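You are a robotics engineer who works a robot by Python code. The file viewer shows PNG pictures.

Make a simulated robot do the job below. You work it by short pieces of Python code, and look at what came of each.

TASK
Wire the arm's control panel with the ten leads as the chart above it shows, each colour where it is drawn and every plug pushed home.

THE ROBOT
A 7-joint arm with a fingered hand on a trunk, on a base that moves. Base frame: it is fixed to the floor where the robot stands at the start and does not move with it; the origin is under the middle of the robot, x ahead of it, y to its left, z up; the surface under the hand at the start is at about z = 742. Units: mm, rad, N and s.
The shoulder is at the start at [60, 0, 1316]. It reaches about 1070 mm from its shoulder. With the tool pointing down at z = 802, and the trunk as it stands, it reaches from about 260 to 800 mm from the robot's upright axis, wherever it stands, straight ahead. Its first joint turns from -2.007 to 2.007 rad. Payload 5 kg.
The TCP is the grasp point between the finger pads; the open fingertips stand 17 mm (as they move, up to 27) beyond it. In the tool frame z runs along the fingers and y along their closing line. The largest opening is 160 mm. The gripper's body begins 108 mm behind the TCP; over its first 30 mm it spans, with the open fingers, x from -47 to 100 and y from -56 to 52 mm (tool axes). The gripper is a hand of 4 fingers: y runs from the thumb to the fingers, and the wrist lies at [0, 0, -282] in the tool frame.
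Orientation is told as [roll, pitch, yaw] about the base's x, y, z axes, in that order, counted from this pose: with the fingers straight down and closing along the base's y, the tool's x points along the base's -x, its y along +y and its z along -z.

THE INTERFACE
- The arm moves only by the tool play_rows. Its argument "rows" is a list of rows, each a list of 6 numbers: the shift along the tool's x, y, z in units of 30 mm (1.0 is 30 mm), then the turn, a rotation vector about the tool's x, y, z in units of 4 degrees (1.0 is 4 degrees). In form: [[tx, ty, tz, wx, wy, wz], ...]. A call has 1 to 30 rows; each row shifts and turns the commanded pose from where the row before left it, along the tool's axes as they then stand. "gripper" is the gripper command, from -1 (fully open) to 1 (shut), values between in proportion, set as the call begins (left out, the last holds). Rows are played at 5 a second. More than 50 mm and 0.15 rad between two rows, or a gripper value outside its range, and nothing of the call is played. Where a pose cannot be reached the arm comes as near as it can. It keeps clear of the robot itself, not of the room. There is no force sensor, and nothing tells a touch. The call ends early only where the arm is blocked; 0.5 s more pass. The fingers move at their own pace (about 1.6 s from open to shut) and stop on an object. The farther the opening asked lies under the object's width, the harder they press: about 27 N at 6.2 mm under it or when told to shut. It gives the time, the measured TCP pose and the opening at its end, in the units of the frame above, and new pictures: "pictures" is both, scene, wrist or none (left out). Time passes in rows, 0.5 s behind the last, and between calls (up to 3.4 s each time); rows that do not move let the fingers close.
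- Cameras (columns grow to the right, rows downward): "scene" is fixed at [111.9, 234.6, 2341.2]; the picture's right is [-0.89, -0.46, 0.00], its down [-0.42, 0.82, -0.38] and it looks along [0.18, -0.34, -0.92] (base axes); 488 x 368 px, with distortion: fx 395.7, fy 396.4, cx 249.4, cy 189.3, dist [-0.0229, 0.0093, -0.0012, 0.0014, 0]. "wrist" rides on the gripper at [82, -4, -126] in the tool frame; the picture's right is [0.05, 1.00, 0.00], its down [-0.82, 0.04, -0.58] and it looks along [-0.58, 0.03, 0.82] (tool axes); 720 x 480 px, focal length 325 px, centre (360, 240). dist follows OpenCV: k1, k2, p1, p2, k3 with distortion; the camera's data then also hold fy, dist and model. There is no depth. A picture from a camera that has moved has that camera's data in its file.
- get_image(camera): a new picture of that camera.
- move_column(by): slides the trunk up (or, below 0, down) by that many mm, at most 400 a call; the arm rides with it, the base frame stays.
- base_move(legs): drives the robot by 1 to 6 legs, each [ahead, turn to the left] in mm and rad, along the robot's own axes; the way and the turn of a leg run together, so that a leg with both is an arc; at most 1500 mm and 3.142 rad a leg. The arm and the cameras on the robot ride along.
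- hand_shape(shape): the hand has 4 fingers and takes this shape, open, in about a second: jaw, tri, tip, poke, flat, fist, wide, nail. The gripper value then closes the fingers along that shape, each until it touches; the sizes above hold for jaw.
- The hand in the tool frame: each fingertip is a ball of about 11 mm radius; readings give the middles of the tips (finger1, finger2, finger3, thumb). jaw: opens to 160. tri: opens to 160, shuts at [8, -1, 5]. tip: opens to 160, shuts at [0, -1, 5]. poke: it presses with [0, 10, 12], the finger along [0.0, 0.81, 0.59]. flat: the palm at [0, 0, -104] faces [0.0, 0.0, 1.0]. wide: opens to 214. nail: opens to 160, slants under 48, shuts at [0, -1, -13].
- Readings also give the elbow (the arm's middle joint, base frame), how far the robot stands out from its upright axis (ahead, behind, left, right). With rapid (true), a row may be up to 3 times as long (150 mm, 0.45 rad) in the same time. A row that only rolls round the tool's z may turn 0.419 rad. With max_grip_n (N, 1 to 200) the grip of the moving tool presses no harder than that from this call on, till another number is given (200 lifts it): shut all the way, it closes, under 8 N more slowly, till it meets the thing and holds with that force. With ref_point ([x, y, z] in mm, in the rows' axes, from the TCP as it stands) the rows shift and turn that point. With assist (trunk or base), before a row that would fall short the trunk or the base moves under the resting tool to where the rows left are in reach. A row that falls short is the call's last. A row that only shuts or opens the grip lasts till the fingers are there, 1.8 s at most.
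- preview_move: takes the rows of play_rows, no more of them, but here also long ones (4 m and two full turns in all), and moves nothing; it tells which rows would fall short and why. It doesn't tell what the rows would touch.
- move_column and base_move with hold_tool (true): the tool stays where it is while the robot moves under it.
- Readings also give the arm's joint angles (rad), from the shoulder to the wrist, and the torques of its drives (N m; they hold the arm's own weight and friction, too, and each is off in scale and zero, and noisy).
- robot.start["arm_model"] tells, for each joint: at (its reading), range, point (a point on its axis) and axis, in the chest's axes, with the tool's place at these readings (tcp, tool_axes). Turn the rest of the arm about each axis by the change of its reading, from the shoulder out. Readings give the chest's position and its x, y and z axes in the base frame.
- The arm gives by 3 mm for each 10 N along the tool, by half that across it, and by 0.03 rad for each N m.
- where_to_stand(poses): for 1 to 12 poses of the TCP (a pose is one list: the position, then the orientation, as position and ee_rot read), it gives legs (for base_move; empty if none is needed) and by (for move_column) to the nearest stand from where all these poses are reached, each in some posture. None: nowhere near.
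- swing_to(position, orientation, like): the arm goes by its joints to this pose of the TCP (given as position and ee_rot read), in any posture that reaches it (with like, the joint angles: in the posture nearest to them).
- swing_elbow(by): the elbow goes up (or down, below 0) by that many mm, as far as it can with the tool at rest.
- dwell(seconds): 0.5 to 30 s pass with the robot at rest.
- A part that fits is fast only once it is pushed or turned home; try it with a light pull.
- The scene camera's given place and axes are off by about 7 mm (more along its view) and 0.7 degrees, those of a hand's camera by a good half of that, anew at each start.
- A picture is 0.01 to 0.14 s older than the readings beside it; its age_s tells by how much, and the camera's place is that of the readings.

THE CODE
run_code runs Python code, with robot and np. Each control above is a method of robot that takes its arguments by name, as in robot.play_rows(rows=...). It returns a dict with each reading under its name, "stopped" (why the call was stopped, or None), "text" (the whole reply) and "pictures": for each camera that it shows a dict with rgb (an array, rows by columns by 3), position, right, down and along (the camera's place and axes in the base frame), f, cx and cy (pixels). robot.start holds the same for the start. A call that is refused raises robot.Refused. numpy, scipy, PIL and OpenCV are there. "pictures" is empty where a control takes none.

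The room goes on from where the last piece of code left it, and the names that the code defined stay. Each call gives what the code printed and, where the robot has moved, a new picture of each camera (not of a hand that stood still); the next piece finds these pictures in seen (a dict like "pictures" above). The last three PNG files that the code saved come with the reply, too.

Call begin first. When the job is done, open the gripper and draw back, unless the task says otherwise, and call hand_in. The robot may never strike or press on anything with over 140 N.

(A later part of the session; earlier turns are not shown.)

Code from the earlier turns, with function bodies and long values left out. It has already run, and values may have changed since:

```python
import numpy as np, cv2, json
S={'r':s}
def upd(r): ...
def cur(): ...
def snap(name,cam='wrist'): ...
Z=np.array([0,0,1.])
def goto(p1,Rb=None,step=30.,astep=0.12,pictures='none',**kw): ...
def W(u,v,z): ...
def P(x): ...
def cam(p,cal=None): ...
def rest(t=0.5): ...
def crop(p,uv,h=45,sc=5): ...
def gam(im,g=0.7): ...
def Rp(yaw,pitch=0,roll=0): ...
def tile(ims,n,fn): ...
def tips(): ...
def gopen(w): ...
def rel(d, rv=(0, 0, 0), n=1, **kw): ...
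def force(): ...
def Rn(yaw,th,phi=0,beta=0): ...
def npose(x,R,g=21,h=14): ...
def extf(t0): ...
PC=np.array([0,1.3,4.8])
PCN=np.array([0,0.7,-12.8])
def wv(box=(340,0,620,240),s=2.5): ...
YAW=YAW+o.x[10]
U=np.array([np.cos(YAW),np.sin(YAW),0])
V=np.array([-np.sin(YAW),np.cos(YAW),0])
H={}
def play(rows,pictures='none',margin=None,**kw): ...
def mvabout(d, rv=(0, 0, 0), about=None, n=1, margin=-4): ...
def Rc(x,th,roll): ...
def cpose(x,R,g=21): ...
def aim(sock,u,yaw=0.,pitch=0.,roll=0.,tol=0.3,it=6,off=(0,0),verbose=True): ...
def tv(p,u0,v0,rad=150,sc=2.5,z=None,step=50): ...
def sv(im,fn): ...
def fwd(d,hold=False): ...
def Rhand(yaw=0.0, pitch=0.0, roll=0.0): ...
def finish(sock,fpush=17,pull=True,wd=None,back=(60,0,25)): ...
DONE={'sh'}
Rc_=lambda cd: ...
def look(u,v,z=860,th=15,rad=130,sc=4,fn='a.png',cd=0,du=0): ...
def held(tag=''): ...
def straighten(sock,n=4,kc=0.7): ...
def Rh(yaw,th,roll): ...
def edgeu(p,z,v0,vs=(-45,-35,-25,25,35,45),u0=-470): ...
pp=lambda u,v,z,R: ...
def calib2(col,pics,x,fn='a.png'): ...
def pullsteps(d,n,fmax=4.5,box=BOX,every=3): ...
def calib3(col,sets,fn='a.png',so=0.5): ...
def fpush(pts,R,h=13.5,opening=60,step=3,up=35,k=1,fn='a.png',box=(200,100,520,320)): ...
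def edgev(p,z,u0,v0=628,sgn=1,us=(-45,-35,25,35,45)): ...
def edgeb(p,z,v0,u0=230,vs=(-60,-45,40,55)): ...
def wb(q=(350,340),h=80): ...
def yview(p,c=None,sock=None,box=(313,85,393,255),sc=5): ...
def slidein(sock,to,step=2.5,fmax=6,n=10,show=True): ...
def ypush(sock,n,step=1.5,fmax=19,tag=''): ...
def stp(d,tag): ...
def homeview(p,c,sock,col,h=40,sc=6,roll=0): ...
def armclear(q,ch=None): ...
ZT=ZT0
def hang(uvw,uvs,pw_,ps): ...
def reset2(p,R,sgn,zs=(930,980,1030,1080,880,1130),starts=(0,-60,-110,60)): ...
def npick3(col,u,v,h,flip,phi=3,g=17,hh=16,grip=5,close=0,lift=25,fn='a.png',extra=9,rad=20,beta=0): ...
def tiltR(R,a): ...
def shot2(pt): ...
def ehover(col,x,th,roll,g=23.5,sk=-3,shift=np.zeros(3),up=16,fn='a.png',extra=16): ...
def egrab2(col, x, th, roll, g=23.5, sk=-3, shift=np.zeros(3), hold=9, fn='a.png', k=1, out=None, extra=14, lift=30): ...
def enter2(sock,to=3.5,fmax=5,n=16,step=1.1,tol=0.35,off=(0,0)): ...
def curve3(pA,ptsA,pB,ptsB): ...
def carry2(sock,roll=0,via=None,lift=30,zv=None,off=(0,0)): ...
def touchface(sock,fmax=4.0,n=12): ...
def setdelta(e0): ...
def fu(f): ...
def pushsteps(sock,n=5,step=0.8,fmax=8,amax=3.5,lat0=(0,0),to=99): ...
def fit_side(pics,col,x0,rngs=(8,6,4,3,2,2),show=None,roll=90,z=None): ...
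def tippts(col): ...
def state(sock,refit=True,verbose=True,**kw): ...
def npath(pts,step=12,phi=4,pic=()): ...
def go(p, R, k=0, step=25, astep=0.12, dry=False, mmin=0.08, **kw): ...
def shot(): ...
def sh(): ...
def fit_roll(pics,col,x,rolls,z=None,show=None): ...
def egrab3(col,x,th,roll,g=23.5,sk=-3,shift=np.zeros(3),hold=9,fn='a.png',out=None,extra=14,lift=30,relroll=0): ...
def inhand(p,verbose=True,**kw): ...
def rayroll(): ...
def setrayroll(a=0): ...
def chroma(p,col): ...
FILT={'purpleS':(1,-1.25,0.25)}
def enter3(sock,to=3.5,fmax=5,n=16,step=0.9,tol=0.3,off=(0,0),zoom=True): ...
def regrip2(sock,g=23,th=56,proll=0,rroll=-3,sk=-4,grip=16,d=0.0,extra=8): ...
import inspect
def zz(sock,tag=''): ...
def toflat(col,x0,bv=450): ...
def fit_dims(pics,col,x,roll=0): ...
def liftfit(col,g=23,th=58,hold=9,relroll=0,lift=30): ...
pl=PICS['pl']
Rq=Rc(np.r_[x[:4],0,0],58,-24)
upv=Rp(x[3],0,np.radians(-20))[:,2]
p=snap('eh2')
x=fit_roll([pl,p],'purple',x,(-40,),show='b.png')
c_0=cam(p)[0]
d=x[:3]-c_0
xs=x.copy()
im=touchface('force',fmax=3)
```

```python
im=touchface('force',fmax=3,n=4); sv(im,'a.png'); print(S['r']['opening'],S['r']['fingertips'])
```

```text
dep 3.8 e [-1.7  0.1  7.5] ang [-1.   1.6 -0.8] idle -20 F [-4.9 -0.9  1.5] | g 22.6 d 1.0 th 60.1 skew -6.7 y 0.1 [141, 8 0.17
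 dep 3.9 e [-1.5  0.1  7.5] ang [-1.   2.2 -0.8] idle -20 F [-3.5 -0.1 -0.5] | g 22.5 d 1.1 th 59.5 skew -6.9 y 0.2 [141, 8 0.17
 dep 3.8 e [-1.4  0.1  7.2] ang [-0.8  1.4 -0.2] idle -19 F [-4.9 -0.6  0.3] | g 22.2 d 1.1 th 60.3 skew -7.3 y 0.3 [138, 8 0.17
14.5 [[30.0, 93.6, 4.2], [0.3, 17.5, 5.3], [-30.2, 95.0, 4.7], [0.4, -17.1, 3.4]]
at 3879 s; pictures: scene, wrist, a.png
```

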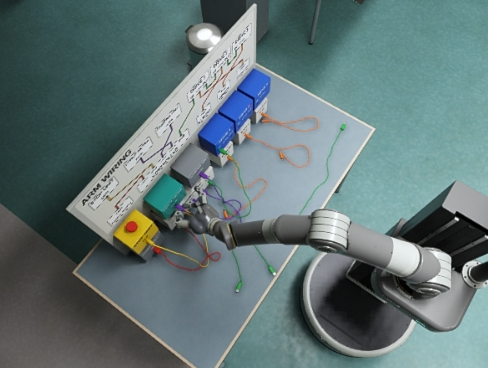

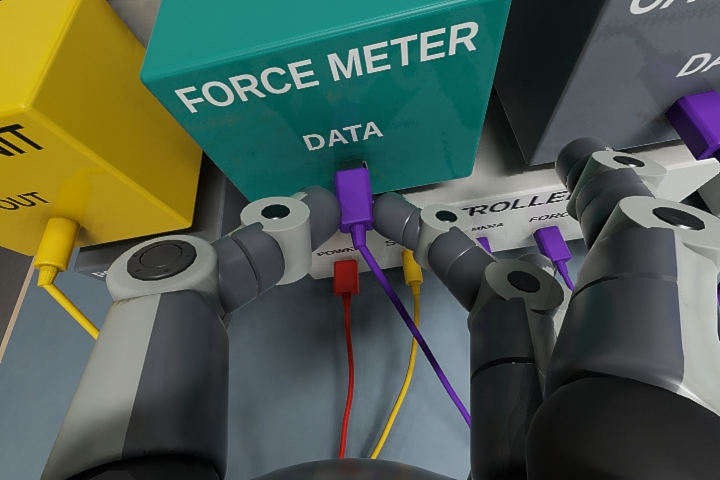

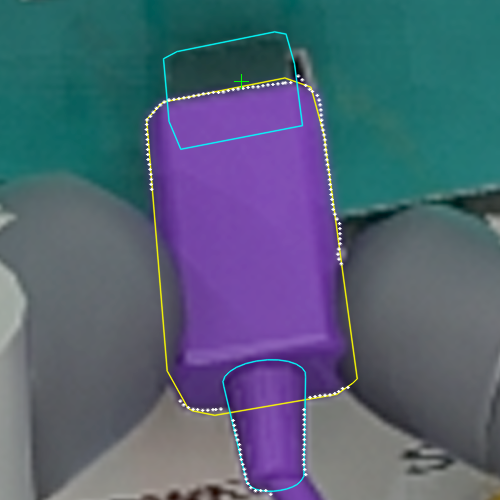

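```python
setdelta(-1.5); mvabout([-7,0,0],margin=-3); im=aim('force',-3.5); sv(im,'b.png')
print(enter3('force',to=4.5,fmax=6,n=14)); print(S['r']['opening'],S['r']['fingertips'])
```

```text
along ray 2.3 -> g 23.7 d 2.9
tip [-3.21 -0.69  6.83] roll,up,left [-0.8  3.1 -1.5] idle -23.1 k 35 | g 23.6 d 2.9 th 58.6 skew -6.4 y 0.1 [139, 85, 0.03, 0.15]
tip [-3.5  -0.03  0.01] roll,up,left [ 0.3  1.4 -0.5] idle -20.5 k 32 | g 23.4 d 2.9 th 57.3 skew -6.4 y 0.0 [139, 85, -0.01, 0.19]
tip [-3.86  0.25 -0.26] roll,up,left [ 0.1 -0.2  0. ] idle -19.7 k 34 | g 23.3 d 2.9 th 57.3 skew -6.3 y 0.0 [140, 85, 0.01, 0.2]
 dep -3.6 e [-3.8  0.4  0.4] ang [ 0.1 -0.4  0. ] idle -20 F [-1.7 -0.1  1.3] | g 23.4 d 2.9 th 57.5 skew -6.3 y 0.0 [141, 8 0.19
 dep -3.2 e [-3.2  0.1 -0.1] ang [-0.  -0.5 -0. ] idle -19 F [-1.3  0.1  1.1] | g 23.4 d 2.9 th 57.7 skew -6.3 y 0.0 [139, 8 0.21
 dep -1.9 e [-1.5  0.1 -0.7] ang [-0.  -0.3 -0. ] idle -18 F [ 1.5  0.5 -0.7] | g 23.4 d 2.9 th 57.5 skew -6.3 y 0.0 [140, 8 0.18
 dep -1.0 e [-1.1  0.2  0.3] ang [-0.2  0.2 -0. ] idle -17 F [ 1.1  0.2 -0.5] | g 23.3 d 2.9 th 57.0 skew -6.4 y 0.0 [141, 8 0.19
 dep -1.0 e [-1.2  0.1  0.2] ang [-0.2  0.1 -0. ] idle -17 F [ 0.7  0.3 -0.1] | g 23.3 d 2.9 th 57.1 skew -6.4 y 0.0 [140, 8 0.17
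 dep 0.3 e [-0.3 -0.   1.3] ang [-0.3  1.8 -0.3] idle -16 F [ 1.8  1.  -0.6] | g 23.3 d 2.9 th 55.3 skew -6.5 y 0.0 [142, 8 0.18
 dep 1.2 e [ 0.4 -0.2  1.5] ang [-0.4  2.5 -0.4] idle -15 F [-0.7  0.8 -0.4] | g 23.2 d 2.9 th 54.7 skew -6.5 y 0.0 [143, 8 0.16
 dep 1.7 e [ 0.8 -0.3  1.9] ang [-0.5  3.  -1.2] idle -15 F [-1.9 -0.   0.8] | g 23.0 d 2.9 th 53.9 skew -5.8 y 0.1 [144, 8 0.16
 dep 2.0 e [ 1.1 -0.2  1.7] ang [-0.4  2.1 -0.8] idle -14 F [-3.   0.2  0.4] | g 23.1 d 2.9 th 55.0 skew -6.0 y 0.1 [149, 9 0.18
 dep 2.6 e [ 1.5 -0.2  2.1] ang [-0.4  3.  -1.3] idle -14 F [-2.9  0.4 -0.3] | g 22.9 d 2.9 th 53.9 skew -5.8 y 0.1 [148, 9 0.19
 dep 2.9 e [ 1.7 -0.3  2.6] ang [-0.8  4.4 -1.5] idle -13 F [-3.4  0.6 -0.4] | g 22.6 d 2.9 th 52.4 skew -5.8 y 0.1 [149, 9 0.2
 dep 2.9 e [ 1.8 -0.2  2.3] ang [-0.8  4.  -1.8] idle -13 F [-6.1  0.1  1.2] | g 22.7 d 2.9 th 52.8 skew -5.4 y 0.1 [149, 9 0.17
 dep 3.5 e [ 2.4 -0.2  2.2] ang [-0.3  3.5 -3. ] idle -12 F [-7.8  0.8  1. ] | g 21.9 d 2.9 th 52.9 skew -4.2 y 0.1 [143, 8 0.17
3.4640387783733733
14.6 [[30.0, 93.6, 4.2], [0.3, 17.2, 5.8], [-30.2, 95.0, 4.7], [0.2, -17.7, 4.1]]
at 3888 s; pictures: scene, wrist, b.png, a.png
```

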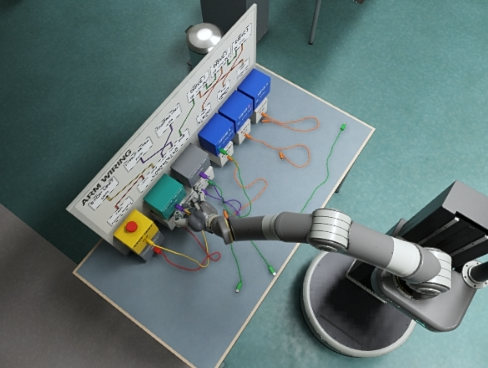

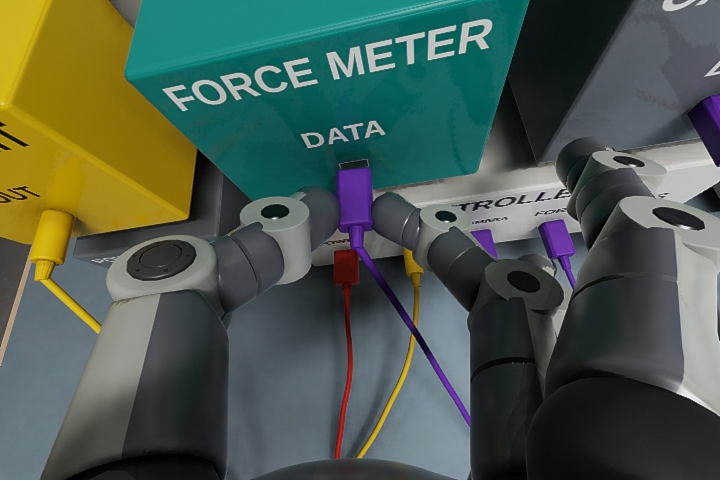

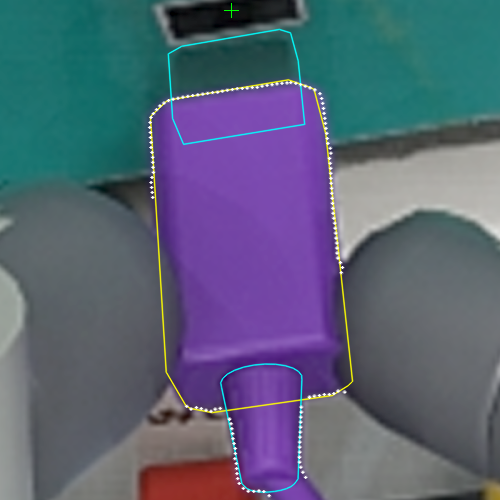

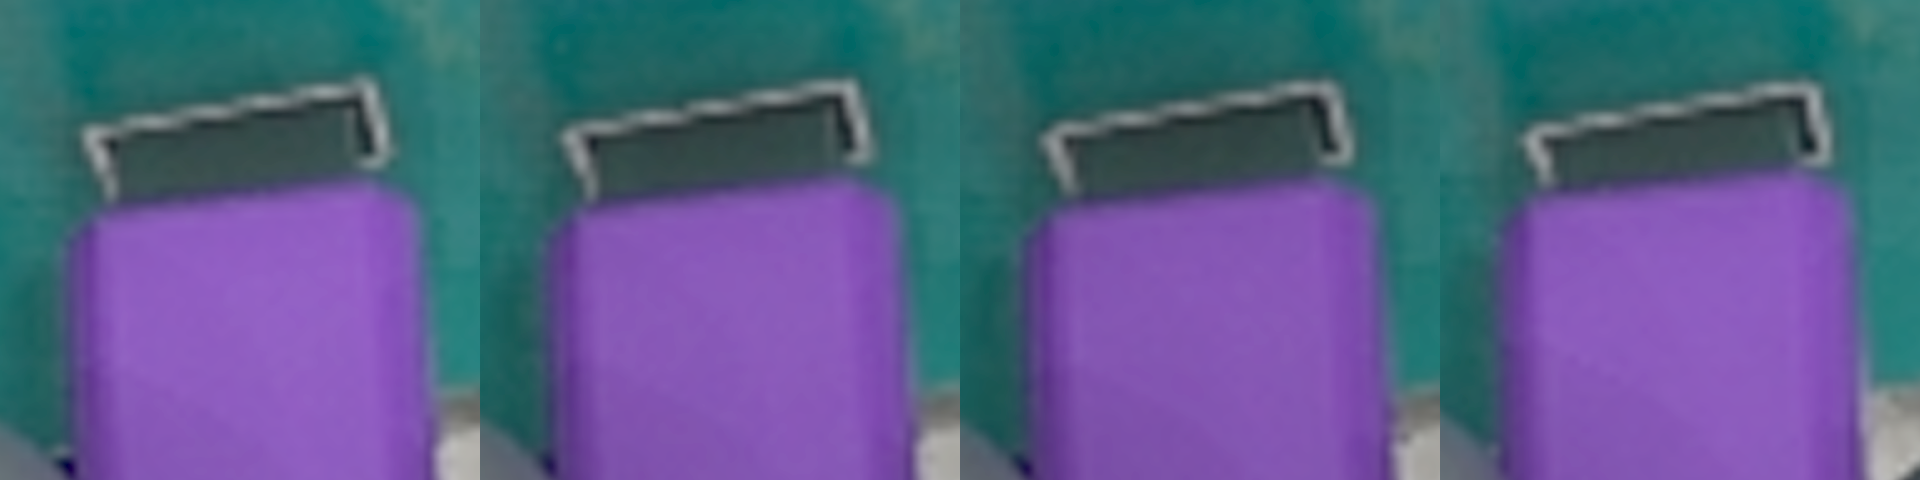

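```python
straighten('force',n=3); pushsteps('force',n=6,step=0.8,fmax=10,amax=5,to=4.6)
```

```text
str dep 3.5 e [ 2.4 -0.2  2.3] ang [-0.4  3.6 -2.8] idle -12 F [-7.5  1.1  0.3] | g 21.8 d 2.9 th 52.8 skew -4.4 y 0.0 [142, 8 0.17
str dep 3.9 e [ 3.  -0.2  1.4] ang [-0.5  0.3 -1.4] idle -12 F [-6.9  1.3  0.9] | g 22.3 d 2.9 th 56.4 skew -5.1 y -0.1 [140,  0.17
str dep 4.0 e [ 3.1 -0.2  1.3] ang [-0.1 -0.3 -0.9] idle -12 F [-3.6  1.7 -1.1] | g 22.4 d 2.9 th 57.0 skew -5.4 y -0.1 [140,  0.16
fu -7.1 o 14.8 dep 4.1 e [ 3.3 -0.3  1.3] ang [-0.6 -0.1  0.3] idle -12 F [-7.3  1.8  0.2] | g 22.2 d 2.9 th 57.1 skew -6.5 y -0.2 [140,  0.16
fu -8.1 o 14.8 dep 4.2 e [ 3.4 -0.3  1.2] ang [-0.5 -0.5  0. ] idle -11 F [-7.7  1.8 -0.3] | g 22.0 d 2.9 th 57.4 skew -6.2 y -0.2 [140,  0.16
fu -8.7 o 14.8 dep 4.3 e [ 3.3 -0.3  1.3] ang [-0.6 -1.7  0.7] idle -11 F [-8.6  1.  -0.1] | g 22.3 d 2.9 th 58.8 skew -6.5 y -0.1 [138,  0.13
fu -8.8 o 14.8 dep 4.5 e [ 3.5 -0.3  1.3] ang [-0.4 -1.3  0.5] idle -10 F [-9.3  0.8  0.4] | g 21.8 d 2.9 th 58.3 skew -6.4 y -0.0 [140,  0.16
fu -8.4 o 14.8 dep 4.6 e [ 3.7 -0.3  1.2] ang [-0.5 -1.8  0.3] idle -9 F [-9.6  0.6  1. ] | g 21.0 d 2.9 th 58.8 skew -6.1 y 0.0 [139, 8 0.16
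at 3892 s; pictures: scene, wrist, a.png
```

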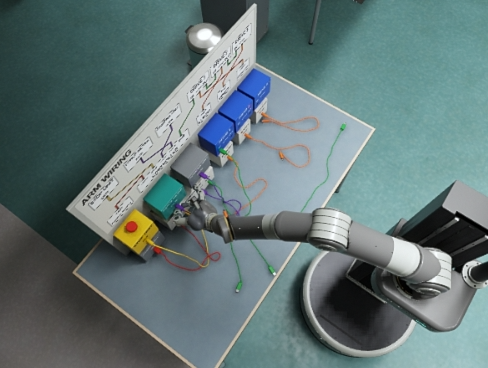

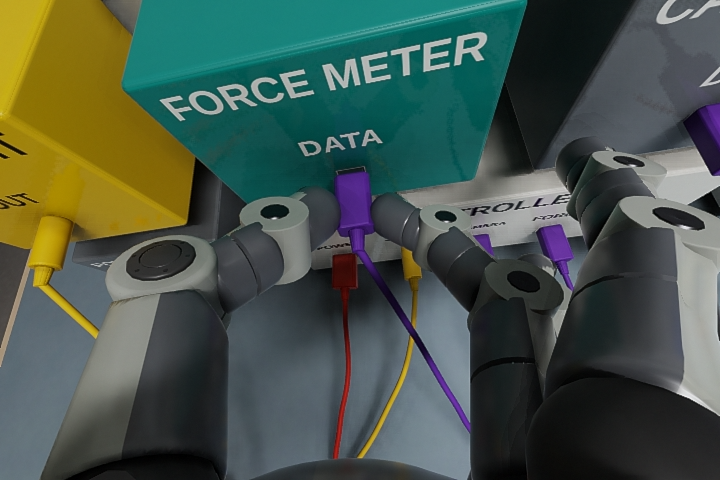

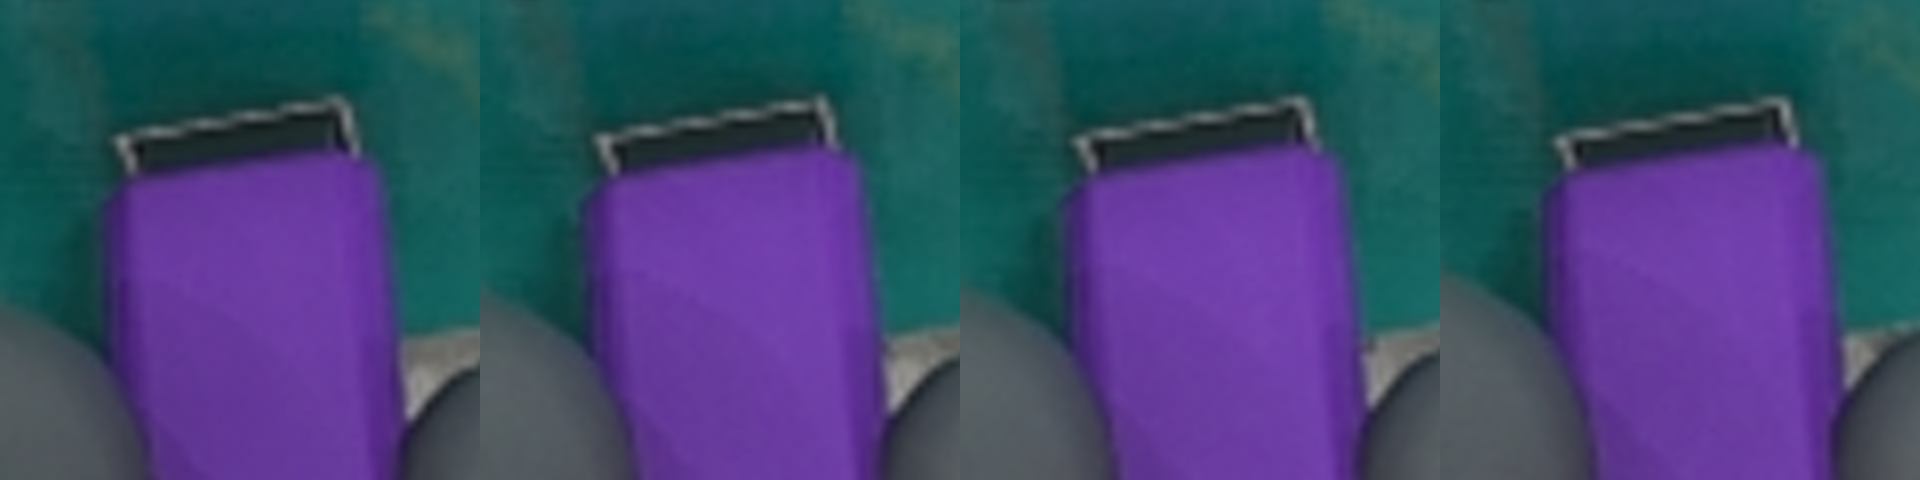

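```python
regrip2('force',g=23,th=60,proll=0,rroll=-3,sk=-4,grip=16); straighten('force'); pushsteps('force',n=16,step=1.3,fmax=20,to=8.5)
```

```text
depth after easing 4.7
regrip o 13.0 dep 4.5 e [ 4.3 -0.3  0.4] ang [ 2.6  1.5 -4.4] idle -13 F [ 0.8 -0.3 -0.2] | g 21.5 d 0.0 th 58.4 skew -2.5 y -0.9 [139,  0.2
str dep 4.5 e [ 4.1 -0.4  0.6] ang [ 2.1  1.2 -3.2] idle -12 F [ 2.2  1.6 -0.8] | g 21.4 d 0.0 th 58.6 skew -3.6 y -1.0 [141,  0.15
str dep 4.5 e [ 4.1 -0.3  0.7] ang [ 2.7  0.5 -2.2] idle -12 F [ 1.8  2.8 -1.5] | g 21.4 d 0.0 th 59.2 skew -4.6 y -1.1 [139,  0.17
str dep 4.4 e [ 4.1 -0.4  0.6] ang [ 2.5  0.7 -1.1] idle -13 F [ 1.7  3.6 -0.3] | g 21.6 d 0.1 th 58.9 skew -5.6 y -1.1 [139,  0.13
str dep 4.4 e [ 4.  -0.4  0.7] ang [ 2.2  1.1 -0.4] idle -13 F [ 2.2  3.1 -0.5] | g 21.6 d 0.1 th 58.5 skew -6.3 y -1.1 [141,  0.11
fu -1.4 o 12.4 dep 4.4 e [ 4.  -0.4  0.8] ang [ 2.1  1.  -0.4] idle -12 F [-0.6  2.9 -0.7] | g 21.4 d 0.1 th 58.5 skew -6.2 y -1.1 [139,  0.14
fu -4.4 o 12.5 dep 4.4 e [ 4.1 -0.4  0.8] ang [ 2.2  1.5 -0.6] idle -12 F [-3.9  2.7 -0.4] | g 21.2 d 0.1 th 58.0 skew -6.0 y -1.0 [138,  0.15
fu -6.7 o 12.5 dep 4.4 e [ 4.1 -0.4  0.8] ang [ 2.4  2.1 -1. ] idle -12 F [-4.1  3.3 -2.2] | g 21.1 d 0.1 th 57.4 skew -5.6 y -0.9 [140,  0.15
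fu -10.7 o 12.6 dep 4.8 e [ 4.4 -0.5  0.7] ang [ 2.6 -0.4 -0.7] idle -11 F [-10.    2.5  -0.6] | g 20.8 d 0.1 th 59.8 skew -6.0 y -0.8 [136,  0.15
fu -12.0 o 12.6 dep 4.9 e [ 4.5 -0.5  0.6] ang [ 2.2 -0.2 -1. ] idle -11 F [-9.7  3.7 -1.9] | g 20.6 d 0.1 th 59.6 skew -5.8 y -0.8 [136,  0.14
fu -13.2 o 12.6 dep 5.3 e [ 4.9 -0.5  0.5] ang [ 1.9 -0.2 -0.8] idle -10 F [-11.9   3.3  -1.1] | g 20.5 d 0.1 th 59.6 skew -5.9 y -0.7 [137,  0.14
fu -11.1 o 12.6 dep 7.5 e [ 7.1 -0.5  0.7] ang [ 2.2  0.2 -0.4] idle -8 F [-10.5   3.6  -0.5] | g 20.6 d 0.2 th 59.1 skew -6.3 y -0.7 [137,  0.14
fu -11.6 o 12.6 dep 9.0 e [ 8.7 -0.6  0.4] ang [ 2.5 -0.6 -0.7] idle -7 F [-8.7  3.8 -2.4] | g 20.5 d 0.1 th 60.0 skew -6.1 y -0.7 [135,  0.13
at 3906 s; pictures: scene, wrist, b.png, a.png
```

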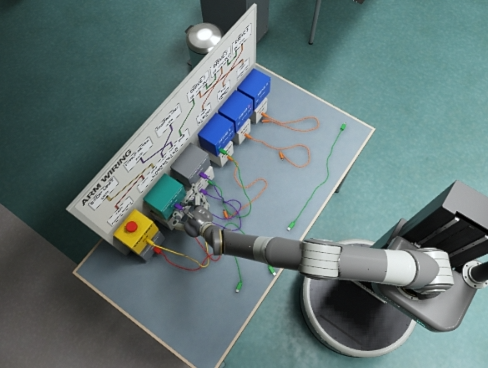

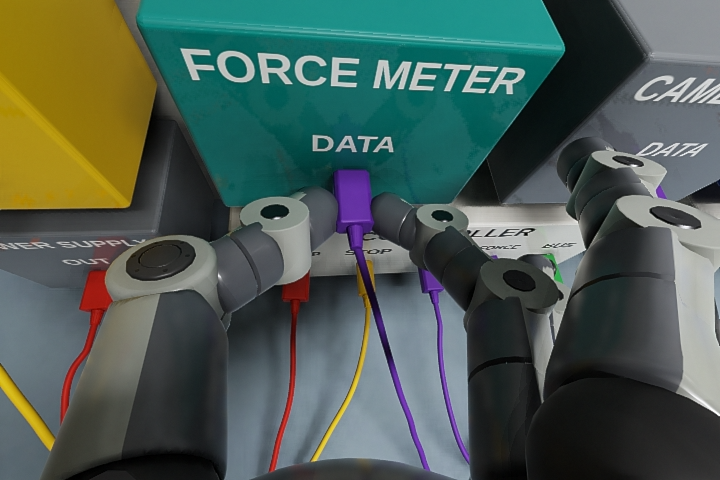

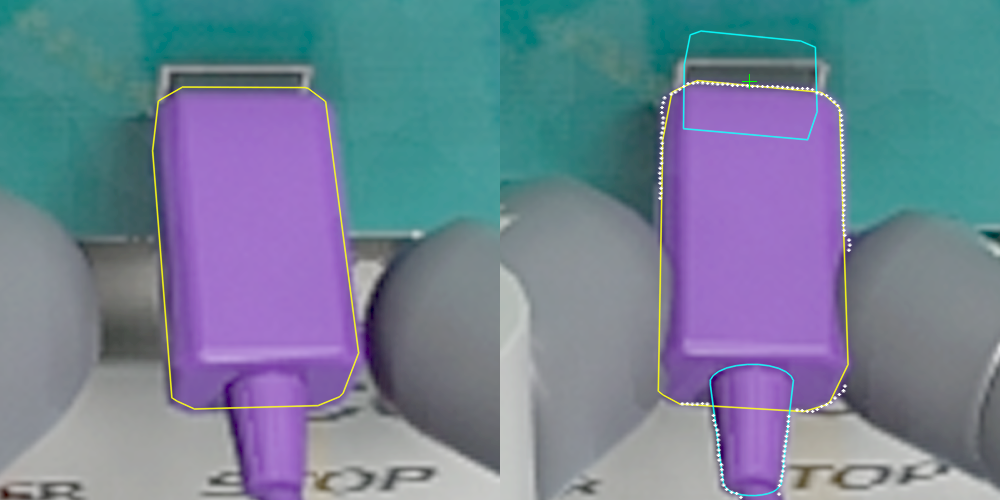

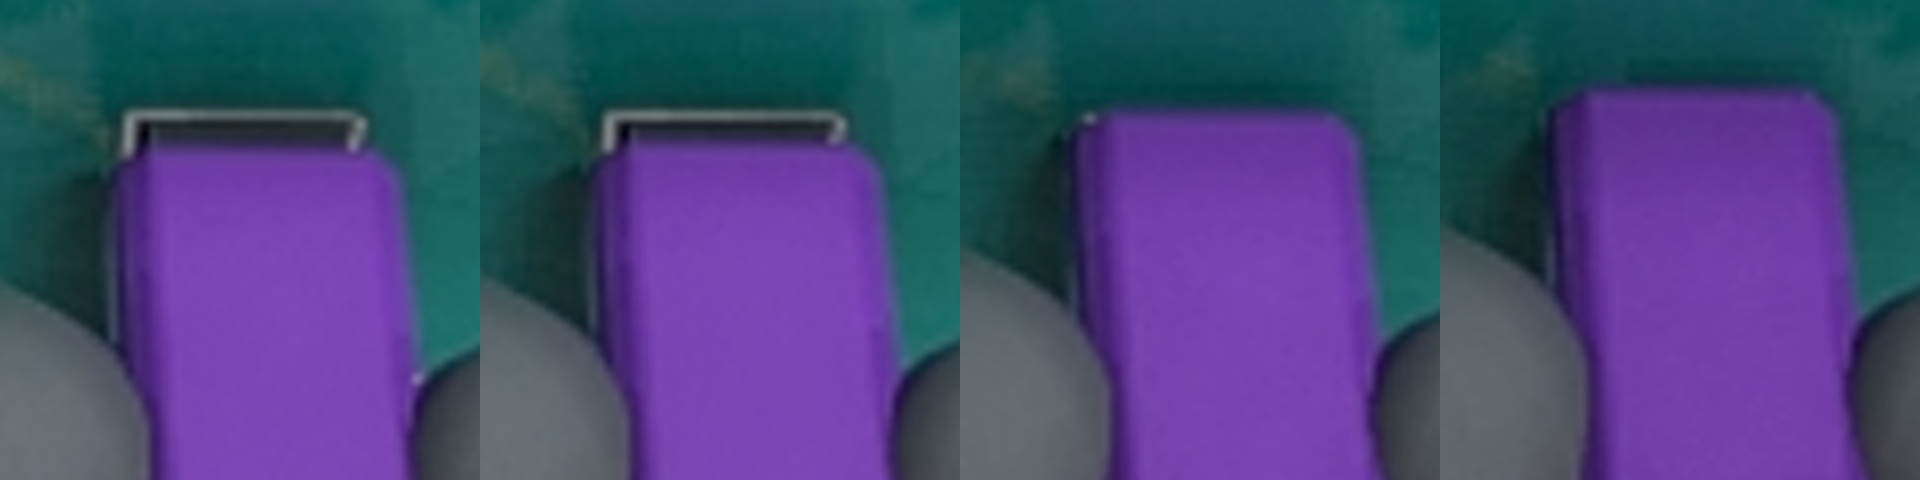

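```python
finish('force',fpush=17,back=(70,0,40)); DONE.add('force'); H['kw']={}; FILT.pop('purple')
i1=wv((0,0,720,480),1.5)
goto(cur()[0]-U*110+Z*20,cur()[1],20); go(W(-300,110,950),Rh(0,42,0),gripper=-1); rest(); p=snap('o'); sv(tv(p,-240,90,240,2.1),'b.png'); sv(i1,'a.png')
```

```text
push dep 9.1 e [ 8.9 -0.6  0.3] ang [ 2.2 -0.4 -0.5] idle -6 F [-12.7   3.4  -1.3] | g 20.5 d 0.1 th 59.7 skew -6.2 y -0.7 [134,  0.14
push dep 9.1 e [ 9.1 -0.7  0. ] ang [ 2.2 -0.6 -0.6] idle -6 F [-11.6   3.6  -3.1] | g 20.2 d 0.1 th 59.9 skew -6.2 y -0.5 [134,  0.17
push dep 9.1 e [ 9.1 -0.7  0. ] ang [ 2.2 -0.5 -0.6] idle -6 F [-14.9   2.8  -1.5] | g 20.1 d 0.1 th 59.7 skew -6.2 y -0.5 [134,  0.16
push dep 9.1 e [ 9.1 -0.7  0. ] ang [ 2.1 -0.8 -0.7] idle -5 F [-21.1   2.4  -0.3] | g 19.7 d 0.1 th 60.0 skew -6.1 y -0.4 [136,  0.18
ease dep 9.2 e [ 8.8 -0.6  0.5] ang [ 2.3 -0.4 -0.4] idle -7 F [ 2.1  5.2 -2.9] | g 20.8 d 0.1 th 59.8 skew -6.4 y -1.0 [136,  0.14
pull dep 9.2 e [ 8.8 -0.6  0.5] ang [ 2.  -1.  -0.2] idle -7 F [ 4.5  5.5 -3.2] | g 21.3 d 0.1 th 60.5 skew -6.7 y -1.4 [144,  0.13
re dep 9.1 e [ 8.7 -0.5  0.5] ang [ 2.  -1.3 -0.2] idle -7 F [ 0.3  4.4 -4.4] | g 21.0 d 0.1 th 60.8 skew -6.6 y -1.3 [137,  0.13
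re dep 9.1 e [ 8.7 -0.6  0.5] ang [ 2.  -1.  -0.4] idle -6 F [-10.    2.8  -1.6] | g 20.5 d 0.1 th 60.4 skew -6.4 y -1.1 [138,  0.15
ease dep 9.1 e [ 8.7 -0.6  0.4] ang [ 1.9 -1.3 -0.5] idle -6 F [-4.7  3.5 -2.9] | g 20.4 d 0.1 th 60.7 skew -6.3 y -1.0 [136,  0.15
home depth 9.1 under pull 9.15928312268527
at 3919 s; pictures: scene, wrist, b.png, a.png
```

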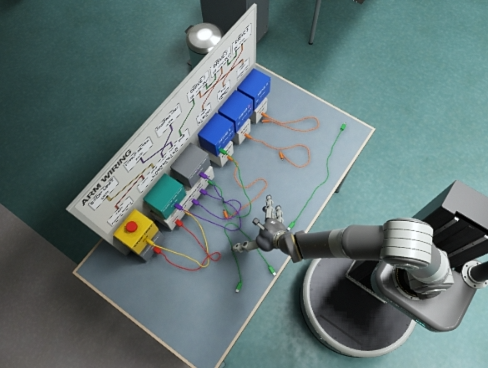

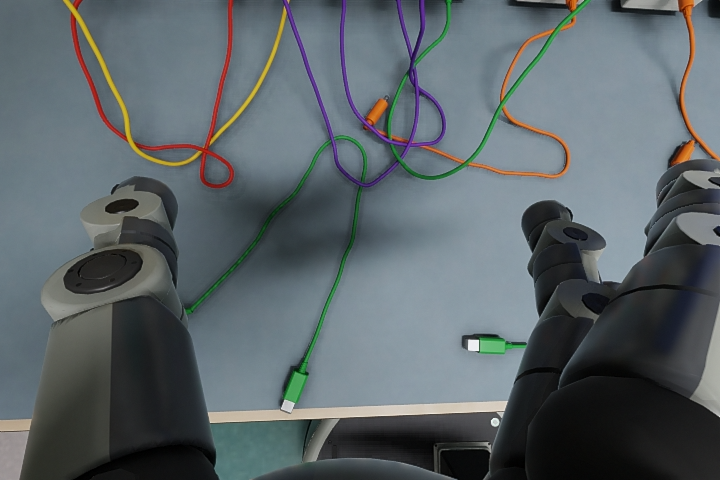

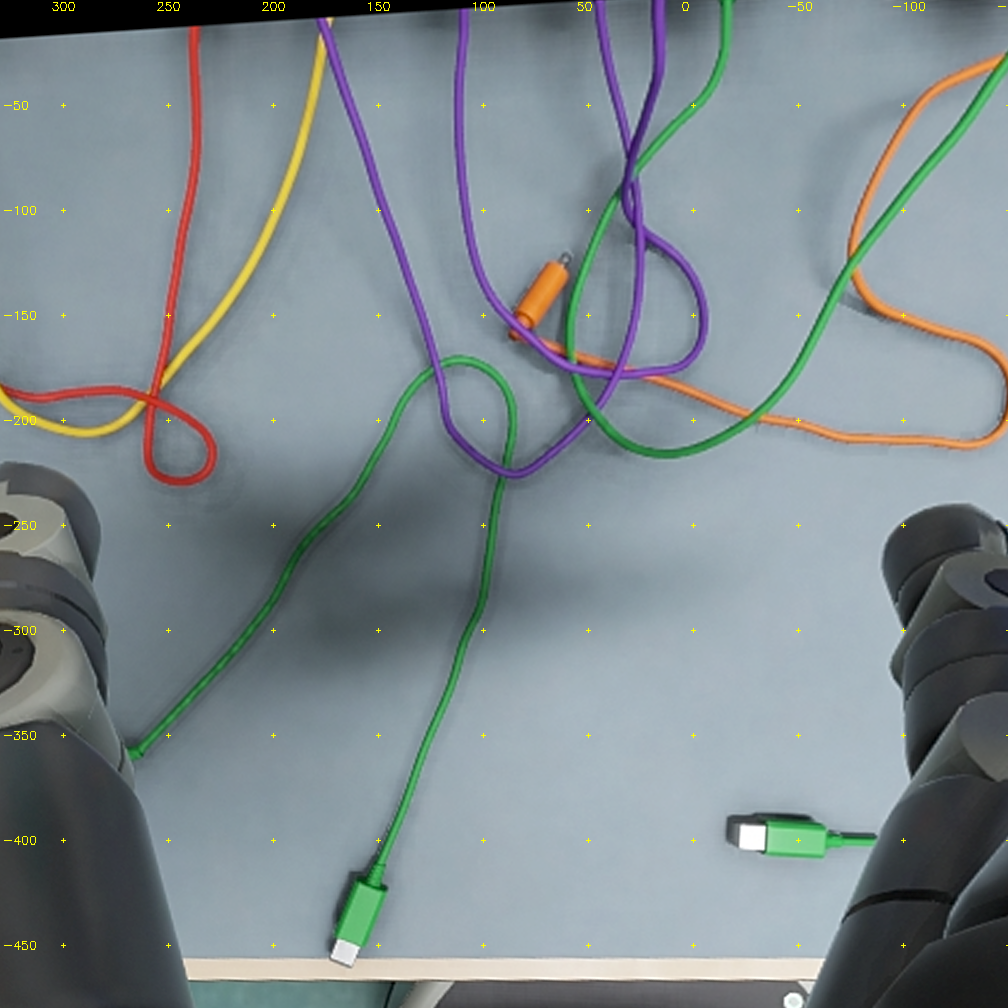

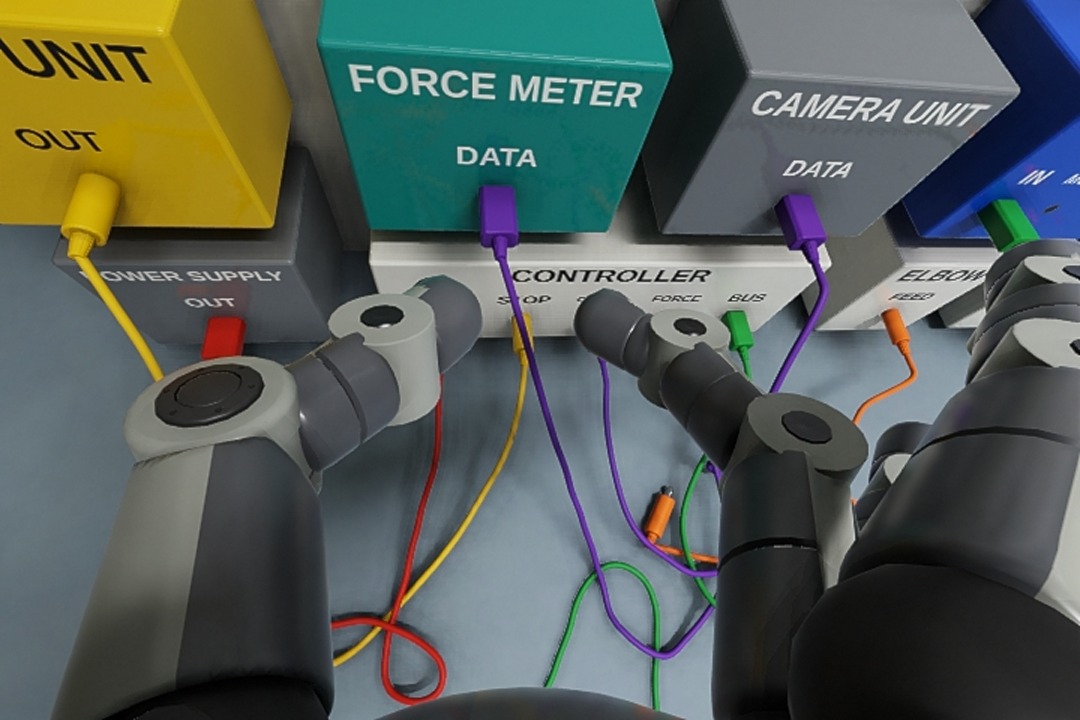

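```python
go(W(-400,60,980),Rh(10,42,0)); fwd(-260); reset2(W(-300,-170,980),Rc_(0),+1)
p=look(-185,-160,z=890,th=5,rad=130,sc=4,cd=0)
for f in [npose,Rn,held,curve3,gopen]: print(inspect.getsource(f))
print(PCN,PC)
```

```text
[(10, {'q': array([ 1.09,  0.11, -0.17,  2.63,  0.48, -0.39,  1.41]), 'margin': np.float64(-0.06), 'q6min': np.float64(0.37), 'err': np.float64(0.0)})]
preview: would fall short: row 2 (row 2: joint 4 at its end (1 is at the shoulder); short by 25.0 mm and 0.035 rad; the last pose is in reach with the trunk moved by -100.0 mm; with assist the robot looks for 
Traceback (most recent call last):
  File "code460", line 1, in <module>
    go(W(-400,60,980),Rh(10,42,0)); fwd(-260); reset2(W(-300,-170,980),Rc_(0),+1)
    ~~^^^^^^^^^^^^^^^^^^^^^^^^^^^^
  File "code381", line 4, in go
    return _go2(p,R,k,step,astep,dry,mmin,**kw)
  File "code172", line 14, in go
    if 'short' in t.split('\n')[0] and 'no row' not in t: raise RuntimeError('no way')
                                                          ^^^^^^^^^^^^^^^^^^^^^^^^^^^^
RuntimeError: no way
at 3919 s; pictures: scene, wrist
```

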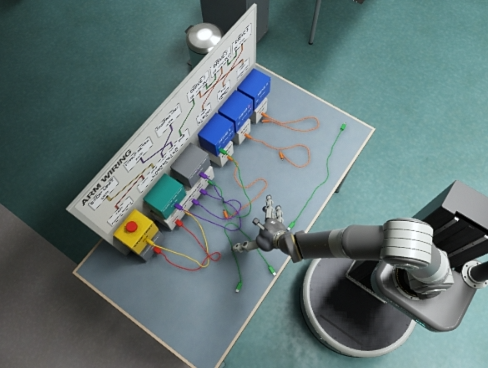

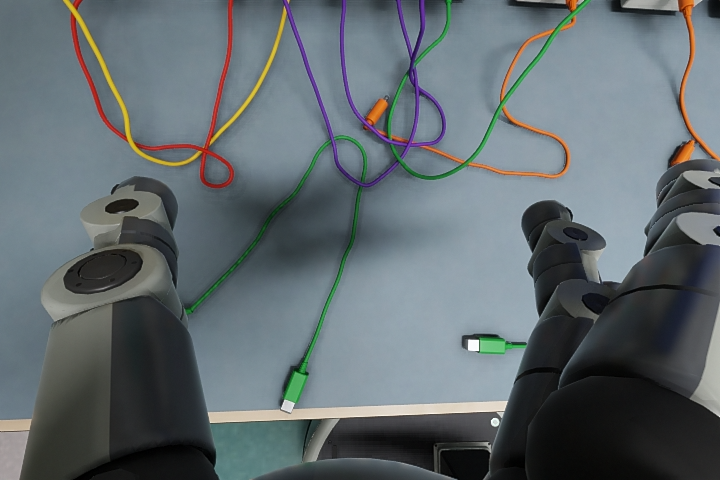

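```python
fwd(-260); reset2(W(-300,-170,980),Rc_(0),+1)
p=look(-185,-160,z=890,th=5,rad=130,sc=4,cd=0)
print(PCN,PC)
```

```text
base [-849.7  -356.52] 88.7 None []
swung 930 (np.float64(152.0), array([-304., -170.,  917.]), array([-292.,  -84.,  949.]))
pos [269.7, -409.8, 930.3] rot [0.035, 0.001, 3.009] open 159.6 q [1.265, 0.606, -0.068, 1.709, -0.253, 0.974, 1.538] t 3923.7
[  0.    0.7 -12.8] [0.  1.3 4.8]
at 3926 s; pictures: scene, wrist, a.png
```

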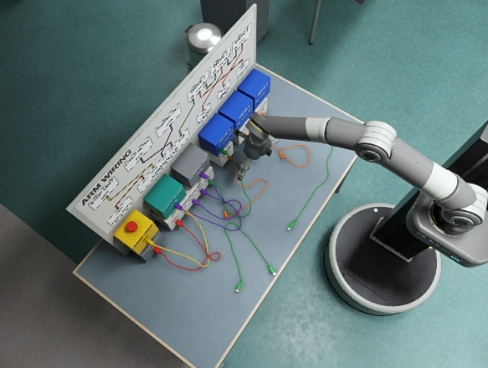

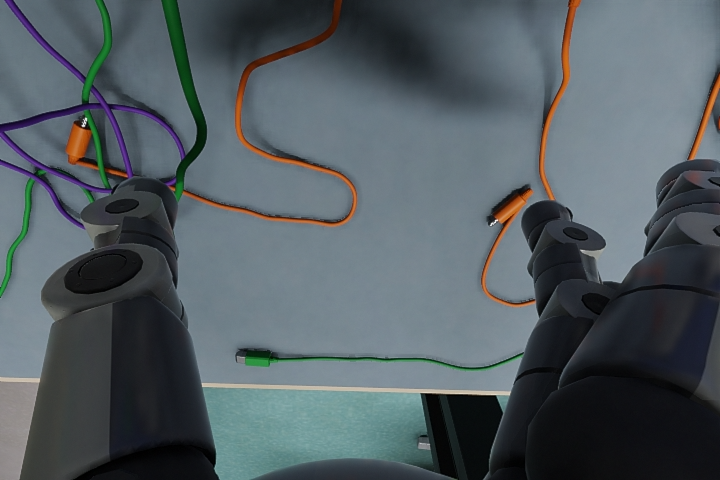

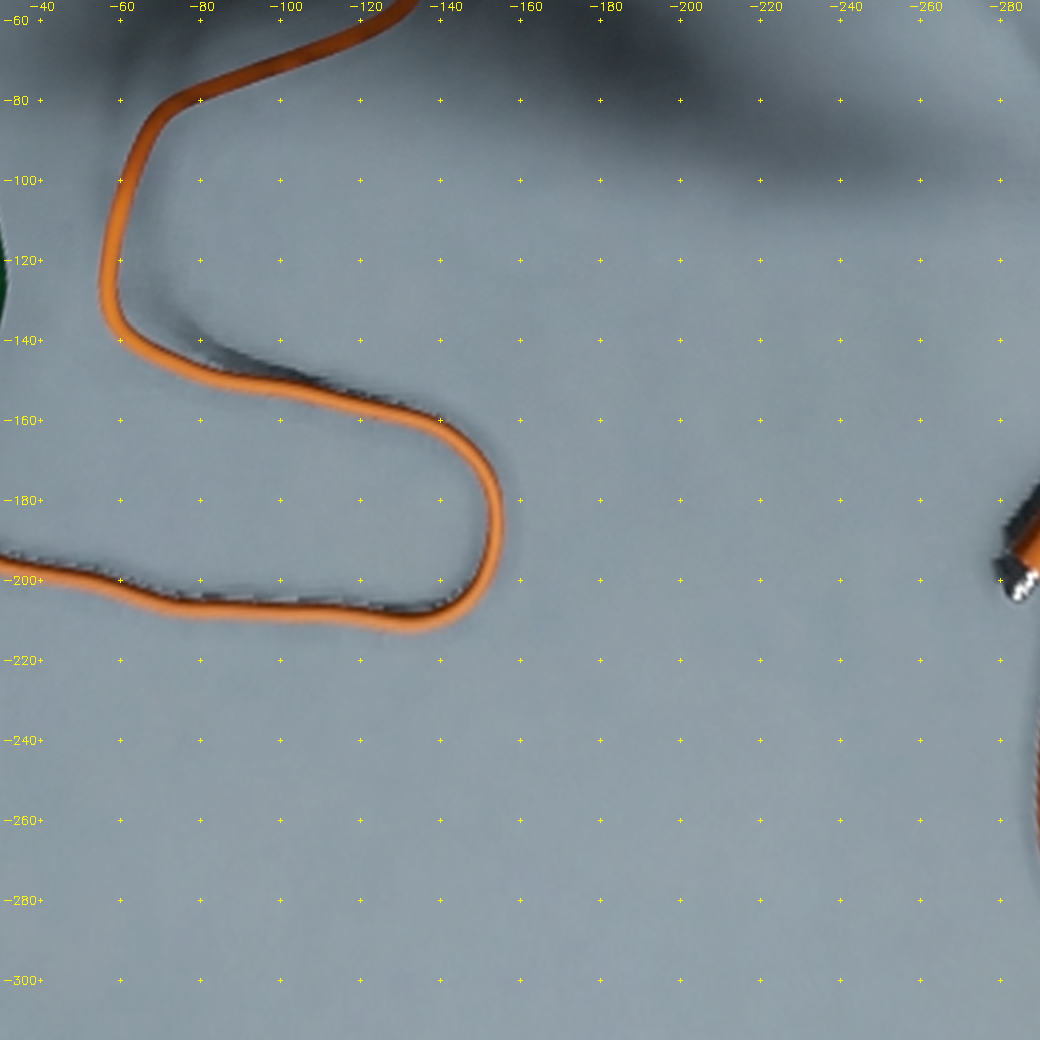

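```python
def cpick(u,v,h,flip=1,grip=2,op=14,hh=15,lift=14,phi=3):
    x=np.array([*W(u,v,ZT+2),YAW+np.radians(h),0,0]); Rq=Rn(x[3]+np.pi*flip,0,np.radians(phi))
    if S['r']['shape']!='nail': upd(robot.hand_shape(shape='nail'))
    play([[0]*6]*2,gripper=gopen(op),max_grip_n=grip); pg=npose(x,Rq,0,hh)
    go(pg+Z*70,Rq); goto(pg+Z*9,Rq,12); rest(); t0=force()[1]; goto(pg+Z*3,Rq,2); out=[]
    for i in range(6):
        if extf(t0)[2]>2.2 or tips()[[1,3],2].mean()-ZT<hh+0.3: break
        rel([0,0,-1])
    print('down',(tips()[:,2]-ZT).round(1),extf(t0).round(1)); out.append(gam(crop(snap('np1'),(355,215),60,4)))
    r=play([[0]*6]*5,gripper=1); print(r['opening'],r['fingertips']); out.append(gam(crop(snap('np1'),(355,215),60,4)))
    rel(Z*lift,n=4); print(S['r']['opening'],S['r']['fingertips']); out.append(gam(crop(snap('np2'),(355,215),60,4)))
    tile(out,3,'a.png'); H['nail']=dict(flip=flip,phi=phi,beta=0,col='orange',g=0)
cpick(-180,-153.5,0)
```

```text
down [23.8 15.7 23.3 14.5] [ 0.1 -0.5 -0. ]
0.1 [[29.6, 115.7, -7.7], [-0.2, 8.1, -10.4], [-30.3, 116.0, -8.6], [0.0, -13.2, -13.5]]
0.1 [[29.6, 115.7, -7.7], [-0.2, 8.1, -10.4], [-29.3, 115.5, -7.2], [0.0, -13.2, -13.5]]
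at 3940 s; pictures: scene, wrist, a.png
```

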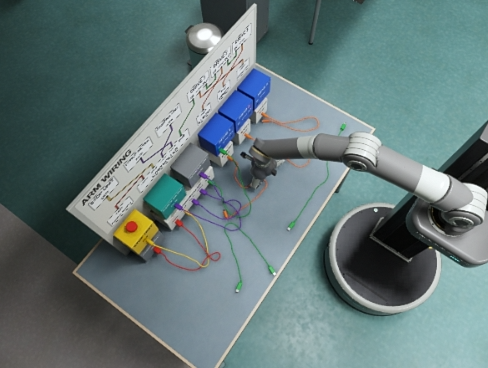

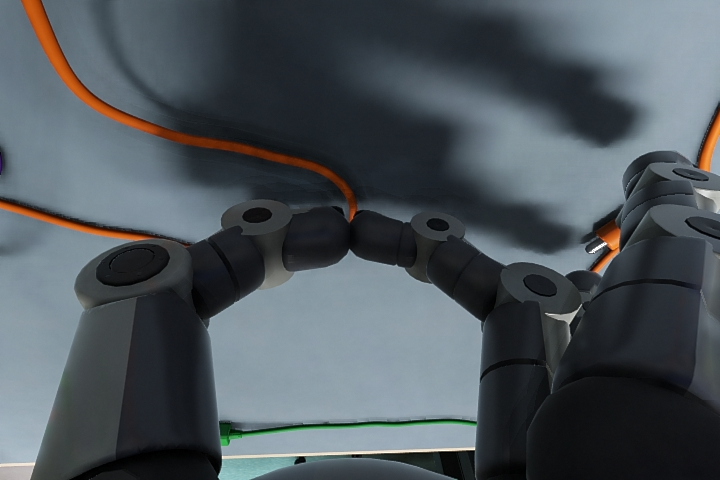

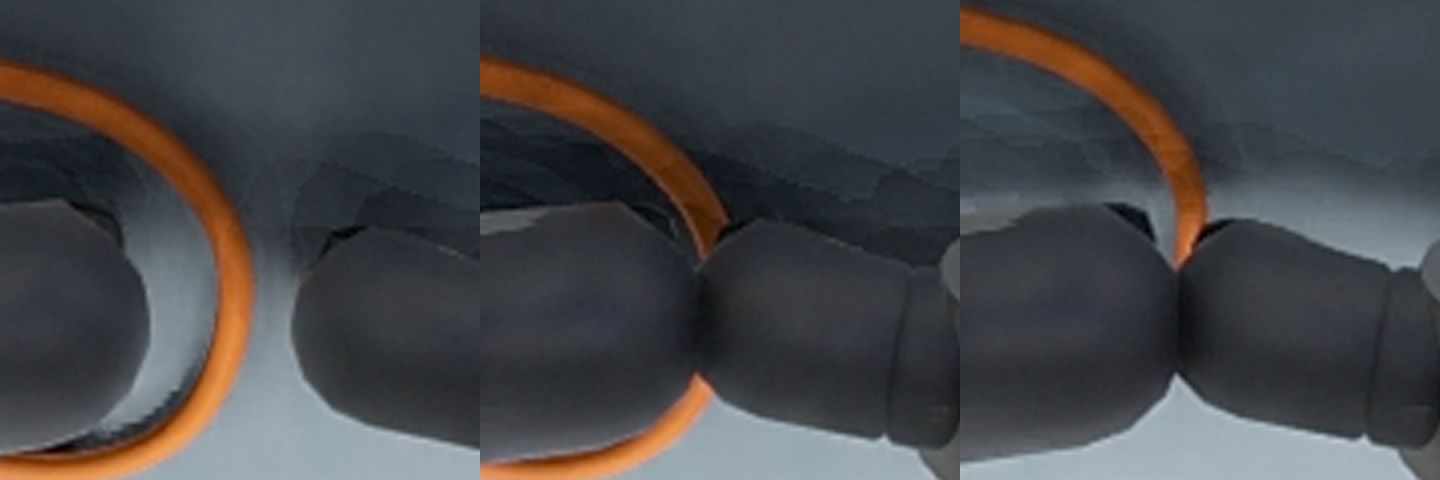

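```python
Rq=cur()[1]; play([[0]*6]*2,gripper=gopen(8),max_grip_n=2); rel(-Z*12,n=4); rest(); t0=force()[1]
for i in range(8):
    f=extf(t0); print((tips()[:,2]-ZT).round(1),f.round(1))
    if f[2]>2.2: break
    rel(-Z*1.0)
ims=[gam(crop(snap('np1'),(355,215),60,4))]
play([[0]*6]*3,gripper=1); ims.append(gam(crop(snap('np1'),(355,215),60,4))); print((tips()[:,2]-ZT).round(1),extf(t0).round(1))
zc=cur()[0][2]; q=cur()[0]-V*25-U*12; goto(q,Rq,5); print((tips()[:,2]-ZT).round(1),extf(t0).round(1)); ims.append(gam(crop(snap('np1'),(355,215),60,4))); tile(ims,3,'a.png')
```

```text
[25.9 16.1 26.1 17. ] [0. 0. 0.]
[24.2 14.4 24.4 15.3] [-0.4  0.7  0.1]
[24.3 14.5 24.5 15.4] [-1.5  0.6  1.8]
[22.6 12.8 22.8 13.7] [-0.3  0.4  0.4]
[21.9 12.1 22.1 13. ] [-1.1  0.8  0.6]
[21.4 11.6 21.6 12.5] [-1.4  0.6  1.2]
[20.  10.2 20.2 11.6] [-1.   0.4  2.1]
[19.6  9.8 19.8 11.2] [-0.3  0.9  1.8]
[18.3  9.5 17.3 11. ] [-1.8  2.9  7.8]
[13.4 11.1 12.7 10.9] [0.3 2.8 5.6]
at 3949 s; pictures: scene, wrist, a.png
```

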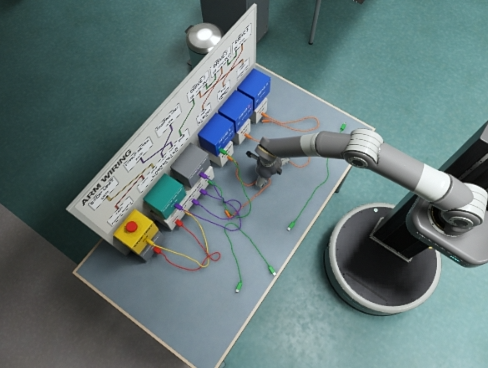

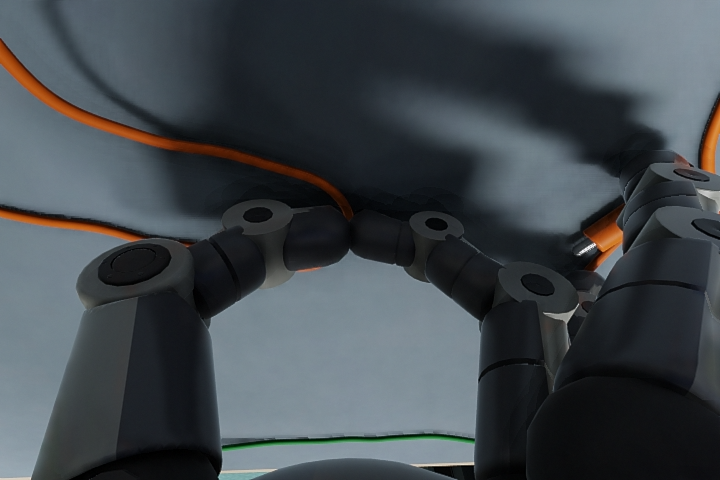

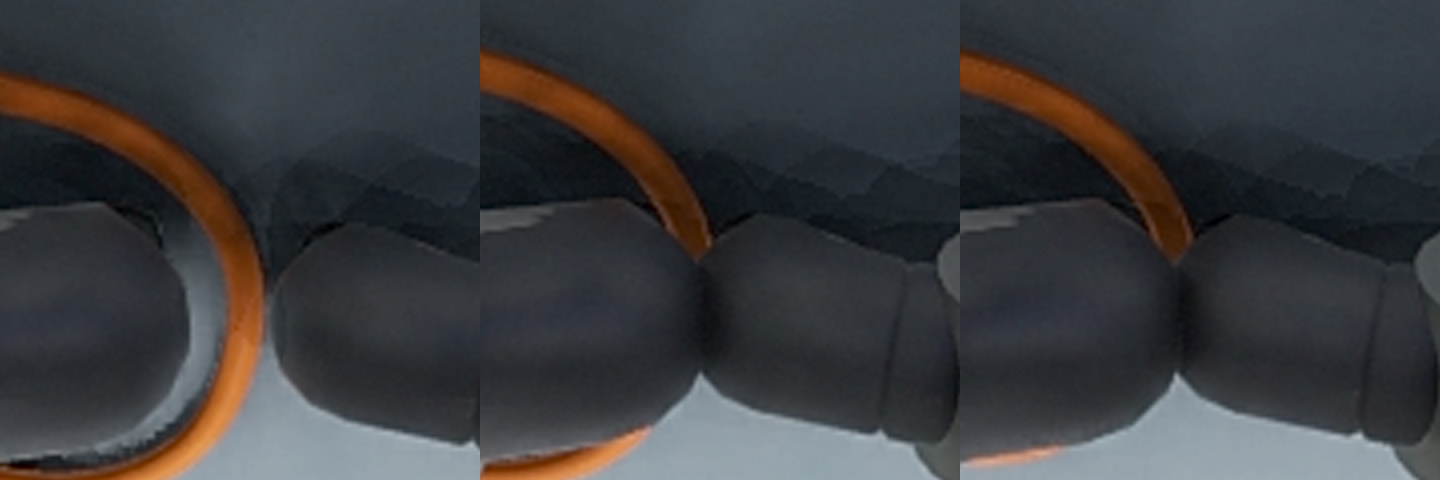

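```python
def cdrag(pts,phi=9,ht=11.2,step=7):
    for u,v,h in pts:
        Rq=Rn(YAW+np.radians(h)+np.pi,0,np.radians(phi)); ft=np.array(S['r']['fingertips'][3])
        q=W(u,v,0)-Rq@PCN; q[2]=ZT+ht-(Rq@ft)[2]
        goto(q,Rq,step,0.06,margin=-8); print((tips()[:,2]-ZT).round(1),P(tips()[3]).round(),S['r']['opening'])
ims=[]; BX=(195,135,315,285)
cdrag([(-196,-178,-10),(-205,-182,-35),(-235,-195,-55)]); ims.append(shot())
cdrag([(-275,-212,-58)]); ims.append(shot())
cdrag([(-315,-228,-60)]); ims.append(shot()); tile(ims,3,'a.png')
```

```text
[28.  13.8 27.3 11.5] [-191. -166.  753.] 0.0
[27.  12.6 26.5 10.3] [-198. -172.  752.] 0.0
[26.9 13.  26.6 10.7] [-225. -189.  752.] 0.0
[28.2 14.1 27.7 13.1] [-262. -203.  755.] 0.0
[28.  14.9 27.5 12.4] [-301. -221.  754.] 0.0
at 3958 s; pictures: scene, wrist, a.png
```

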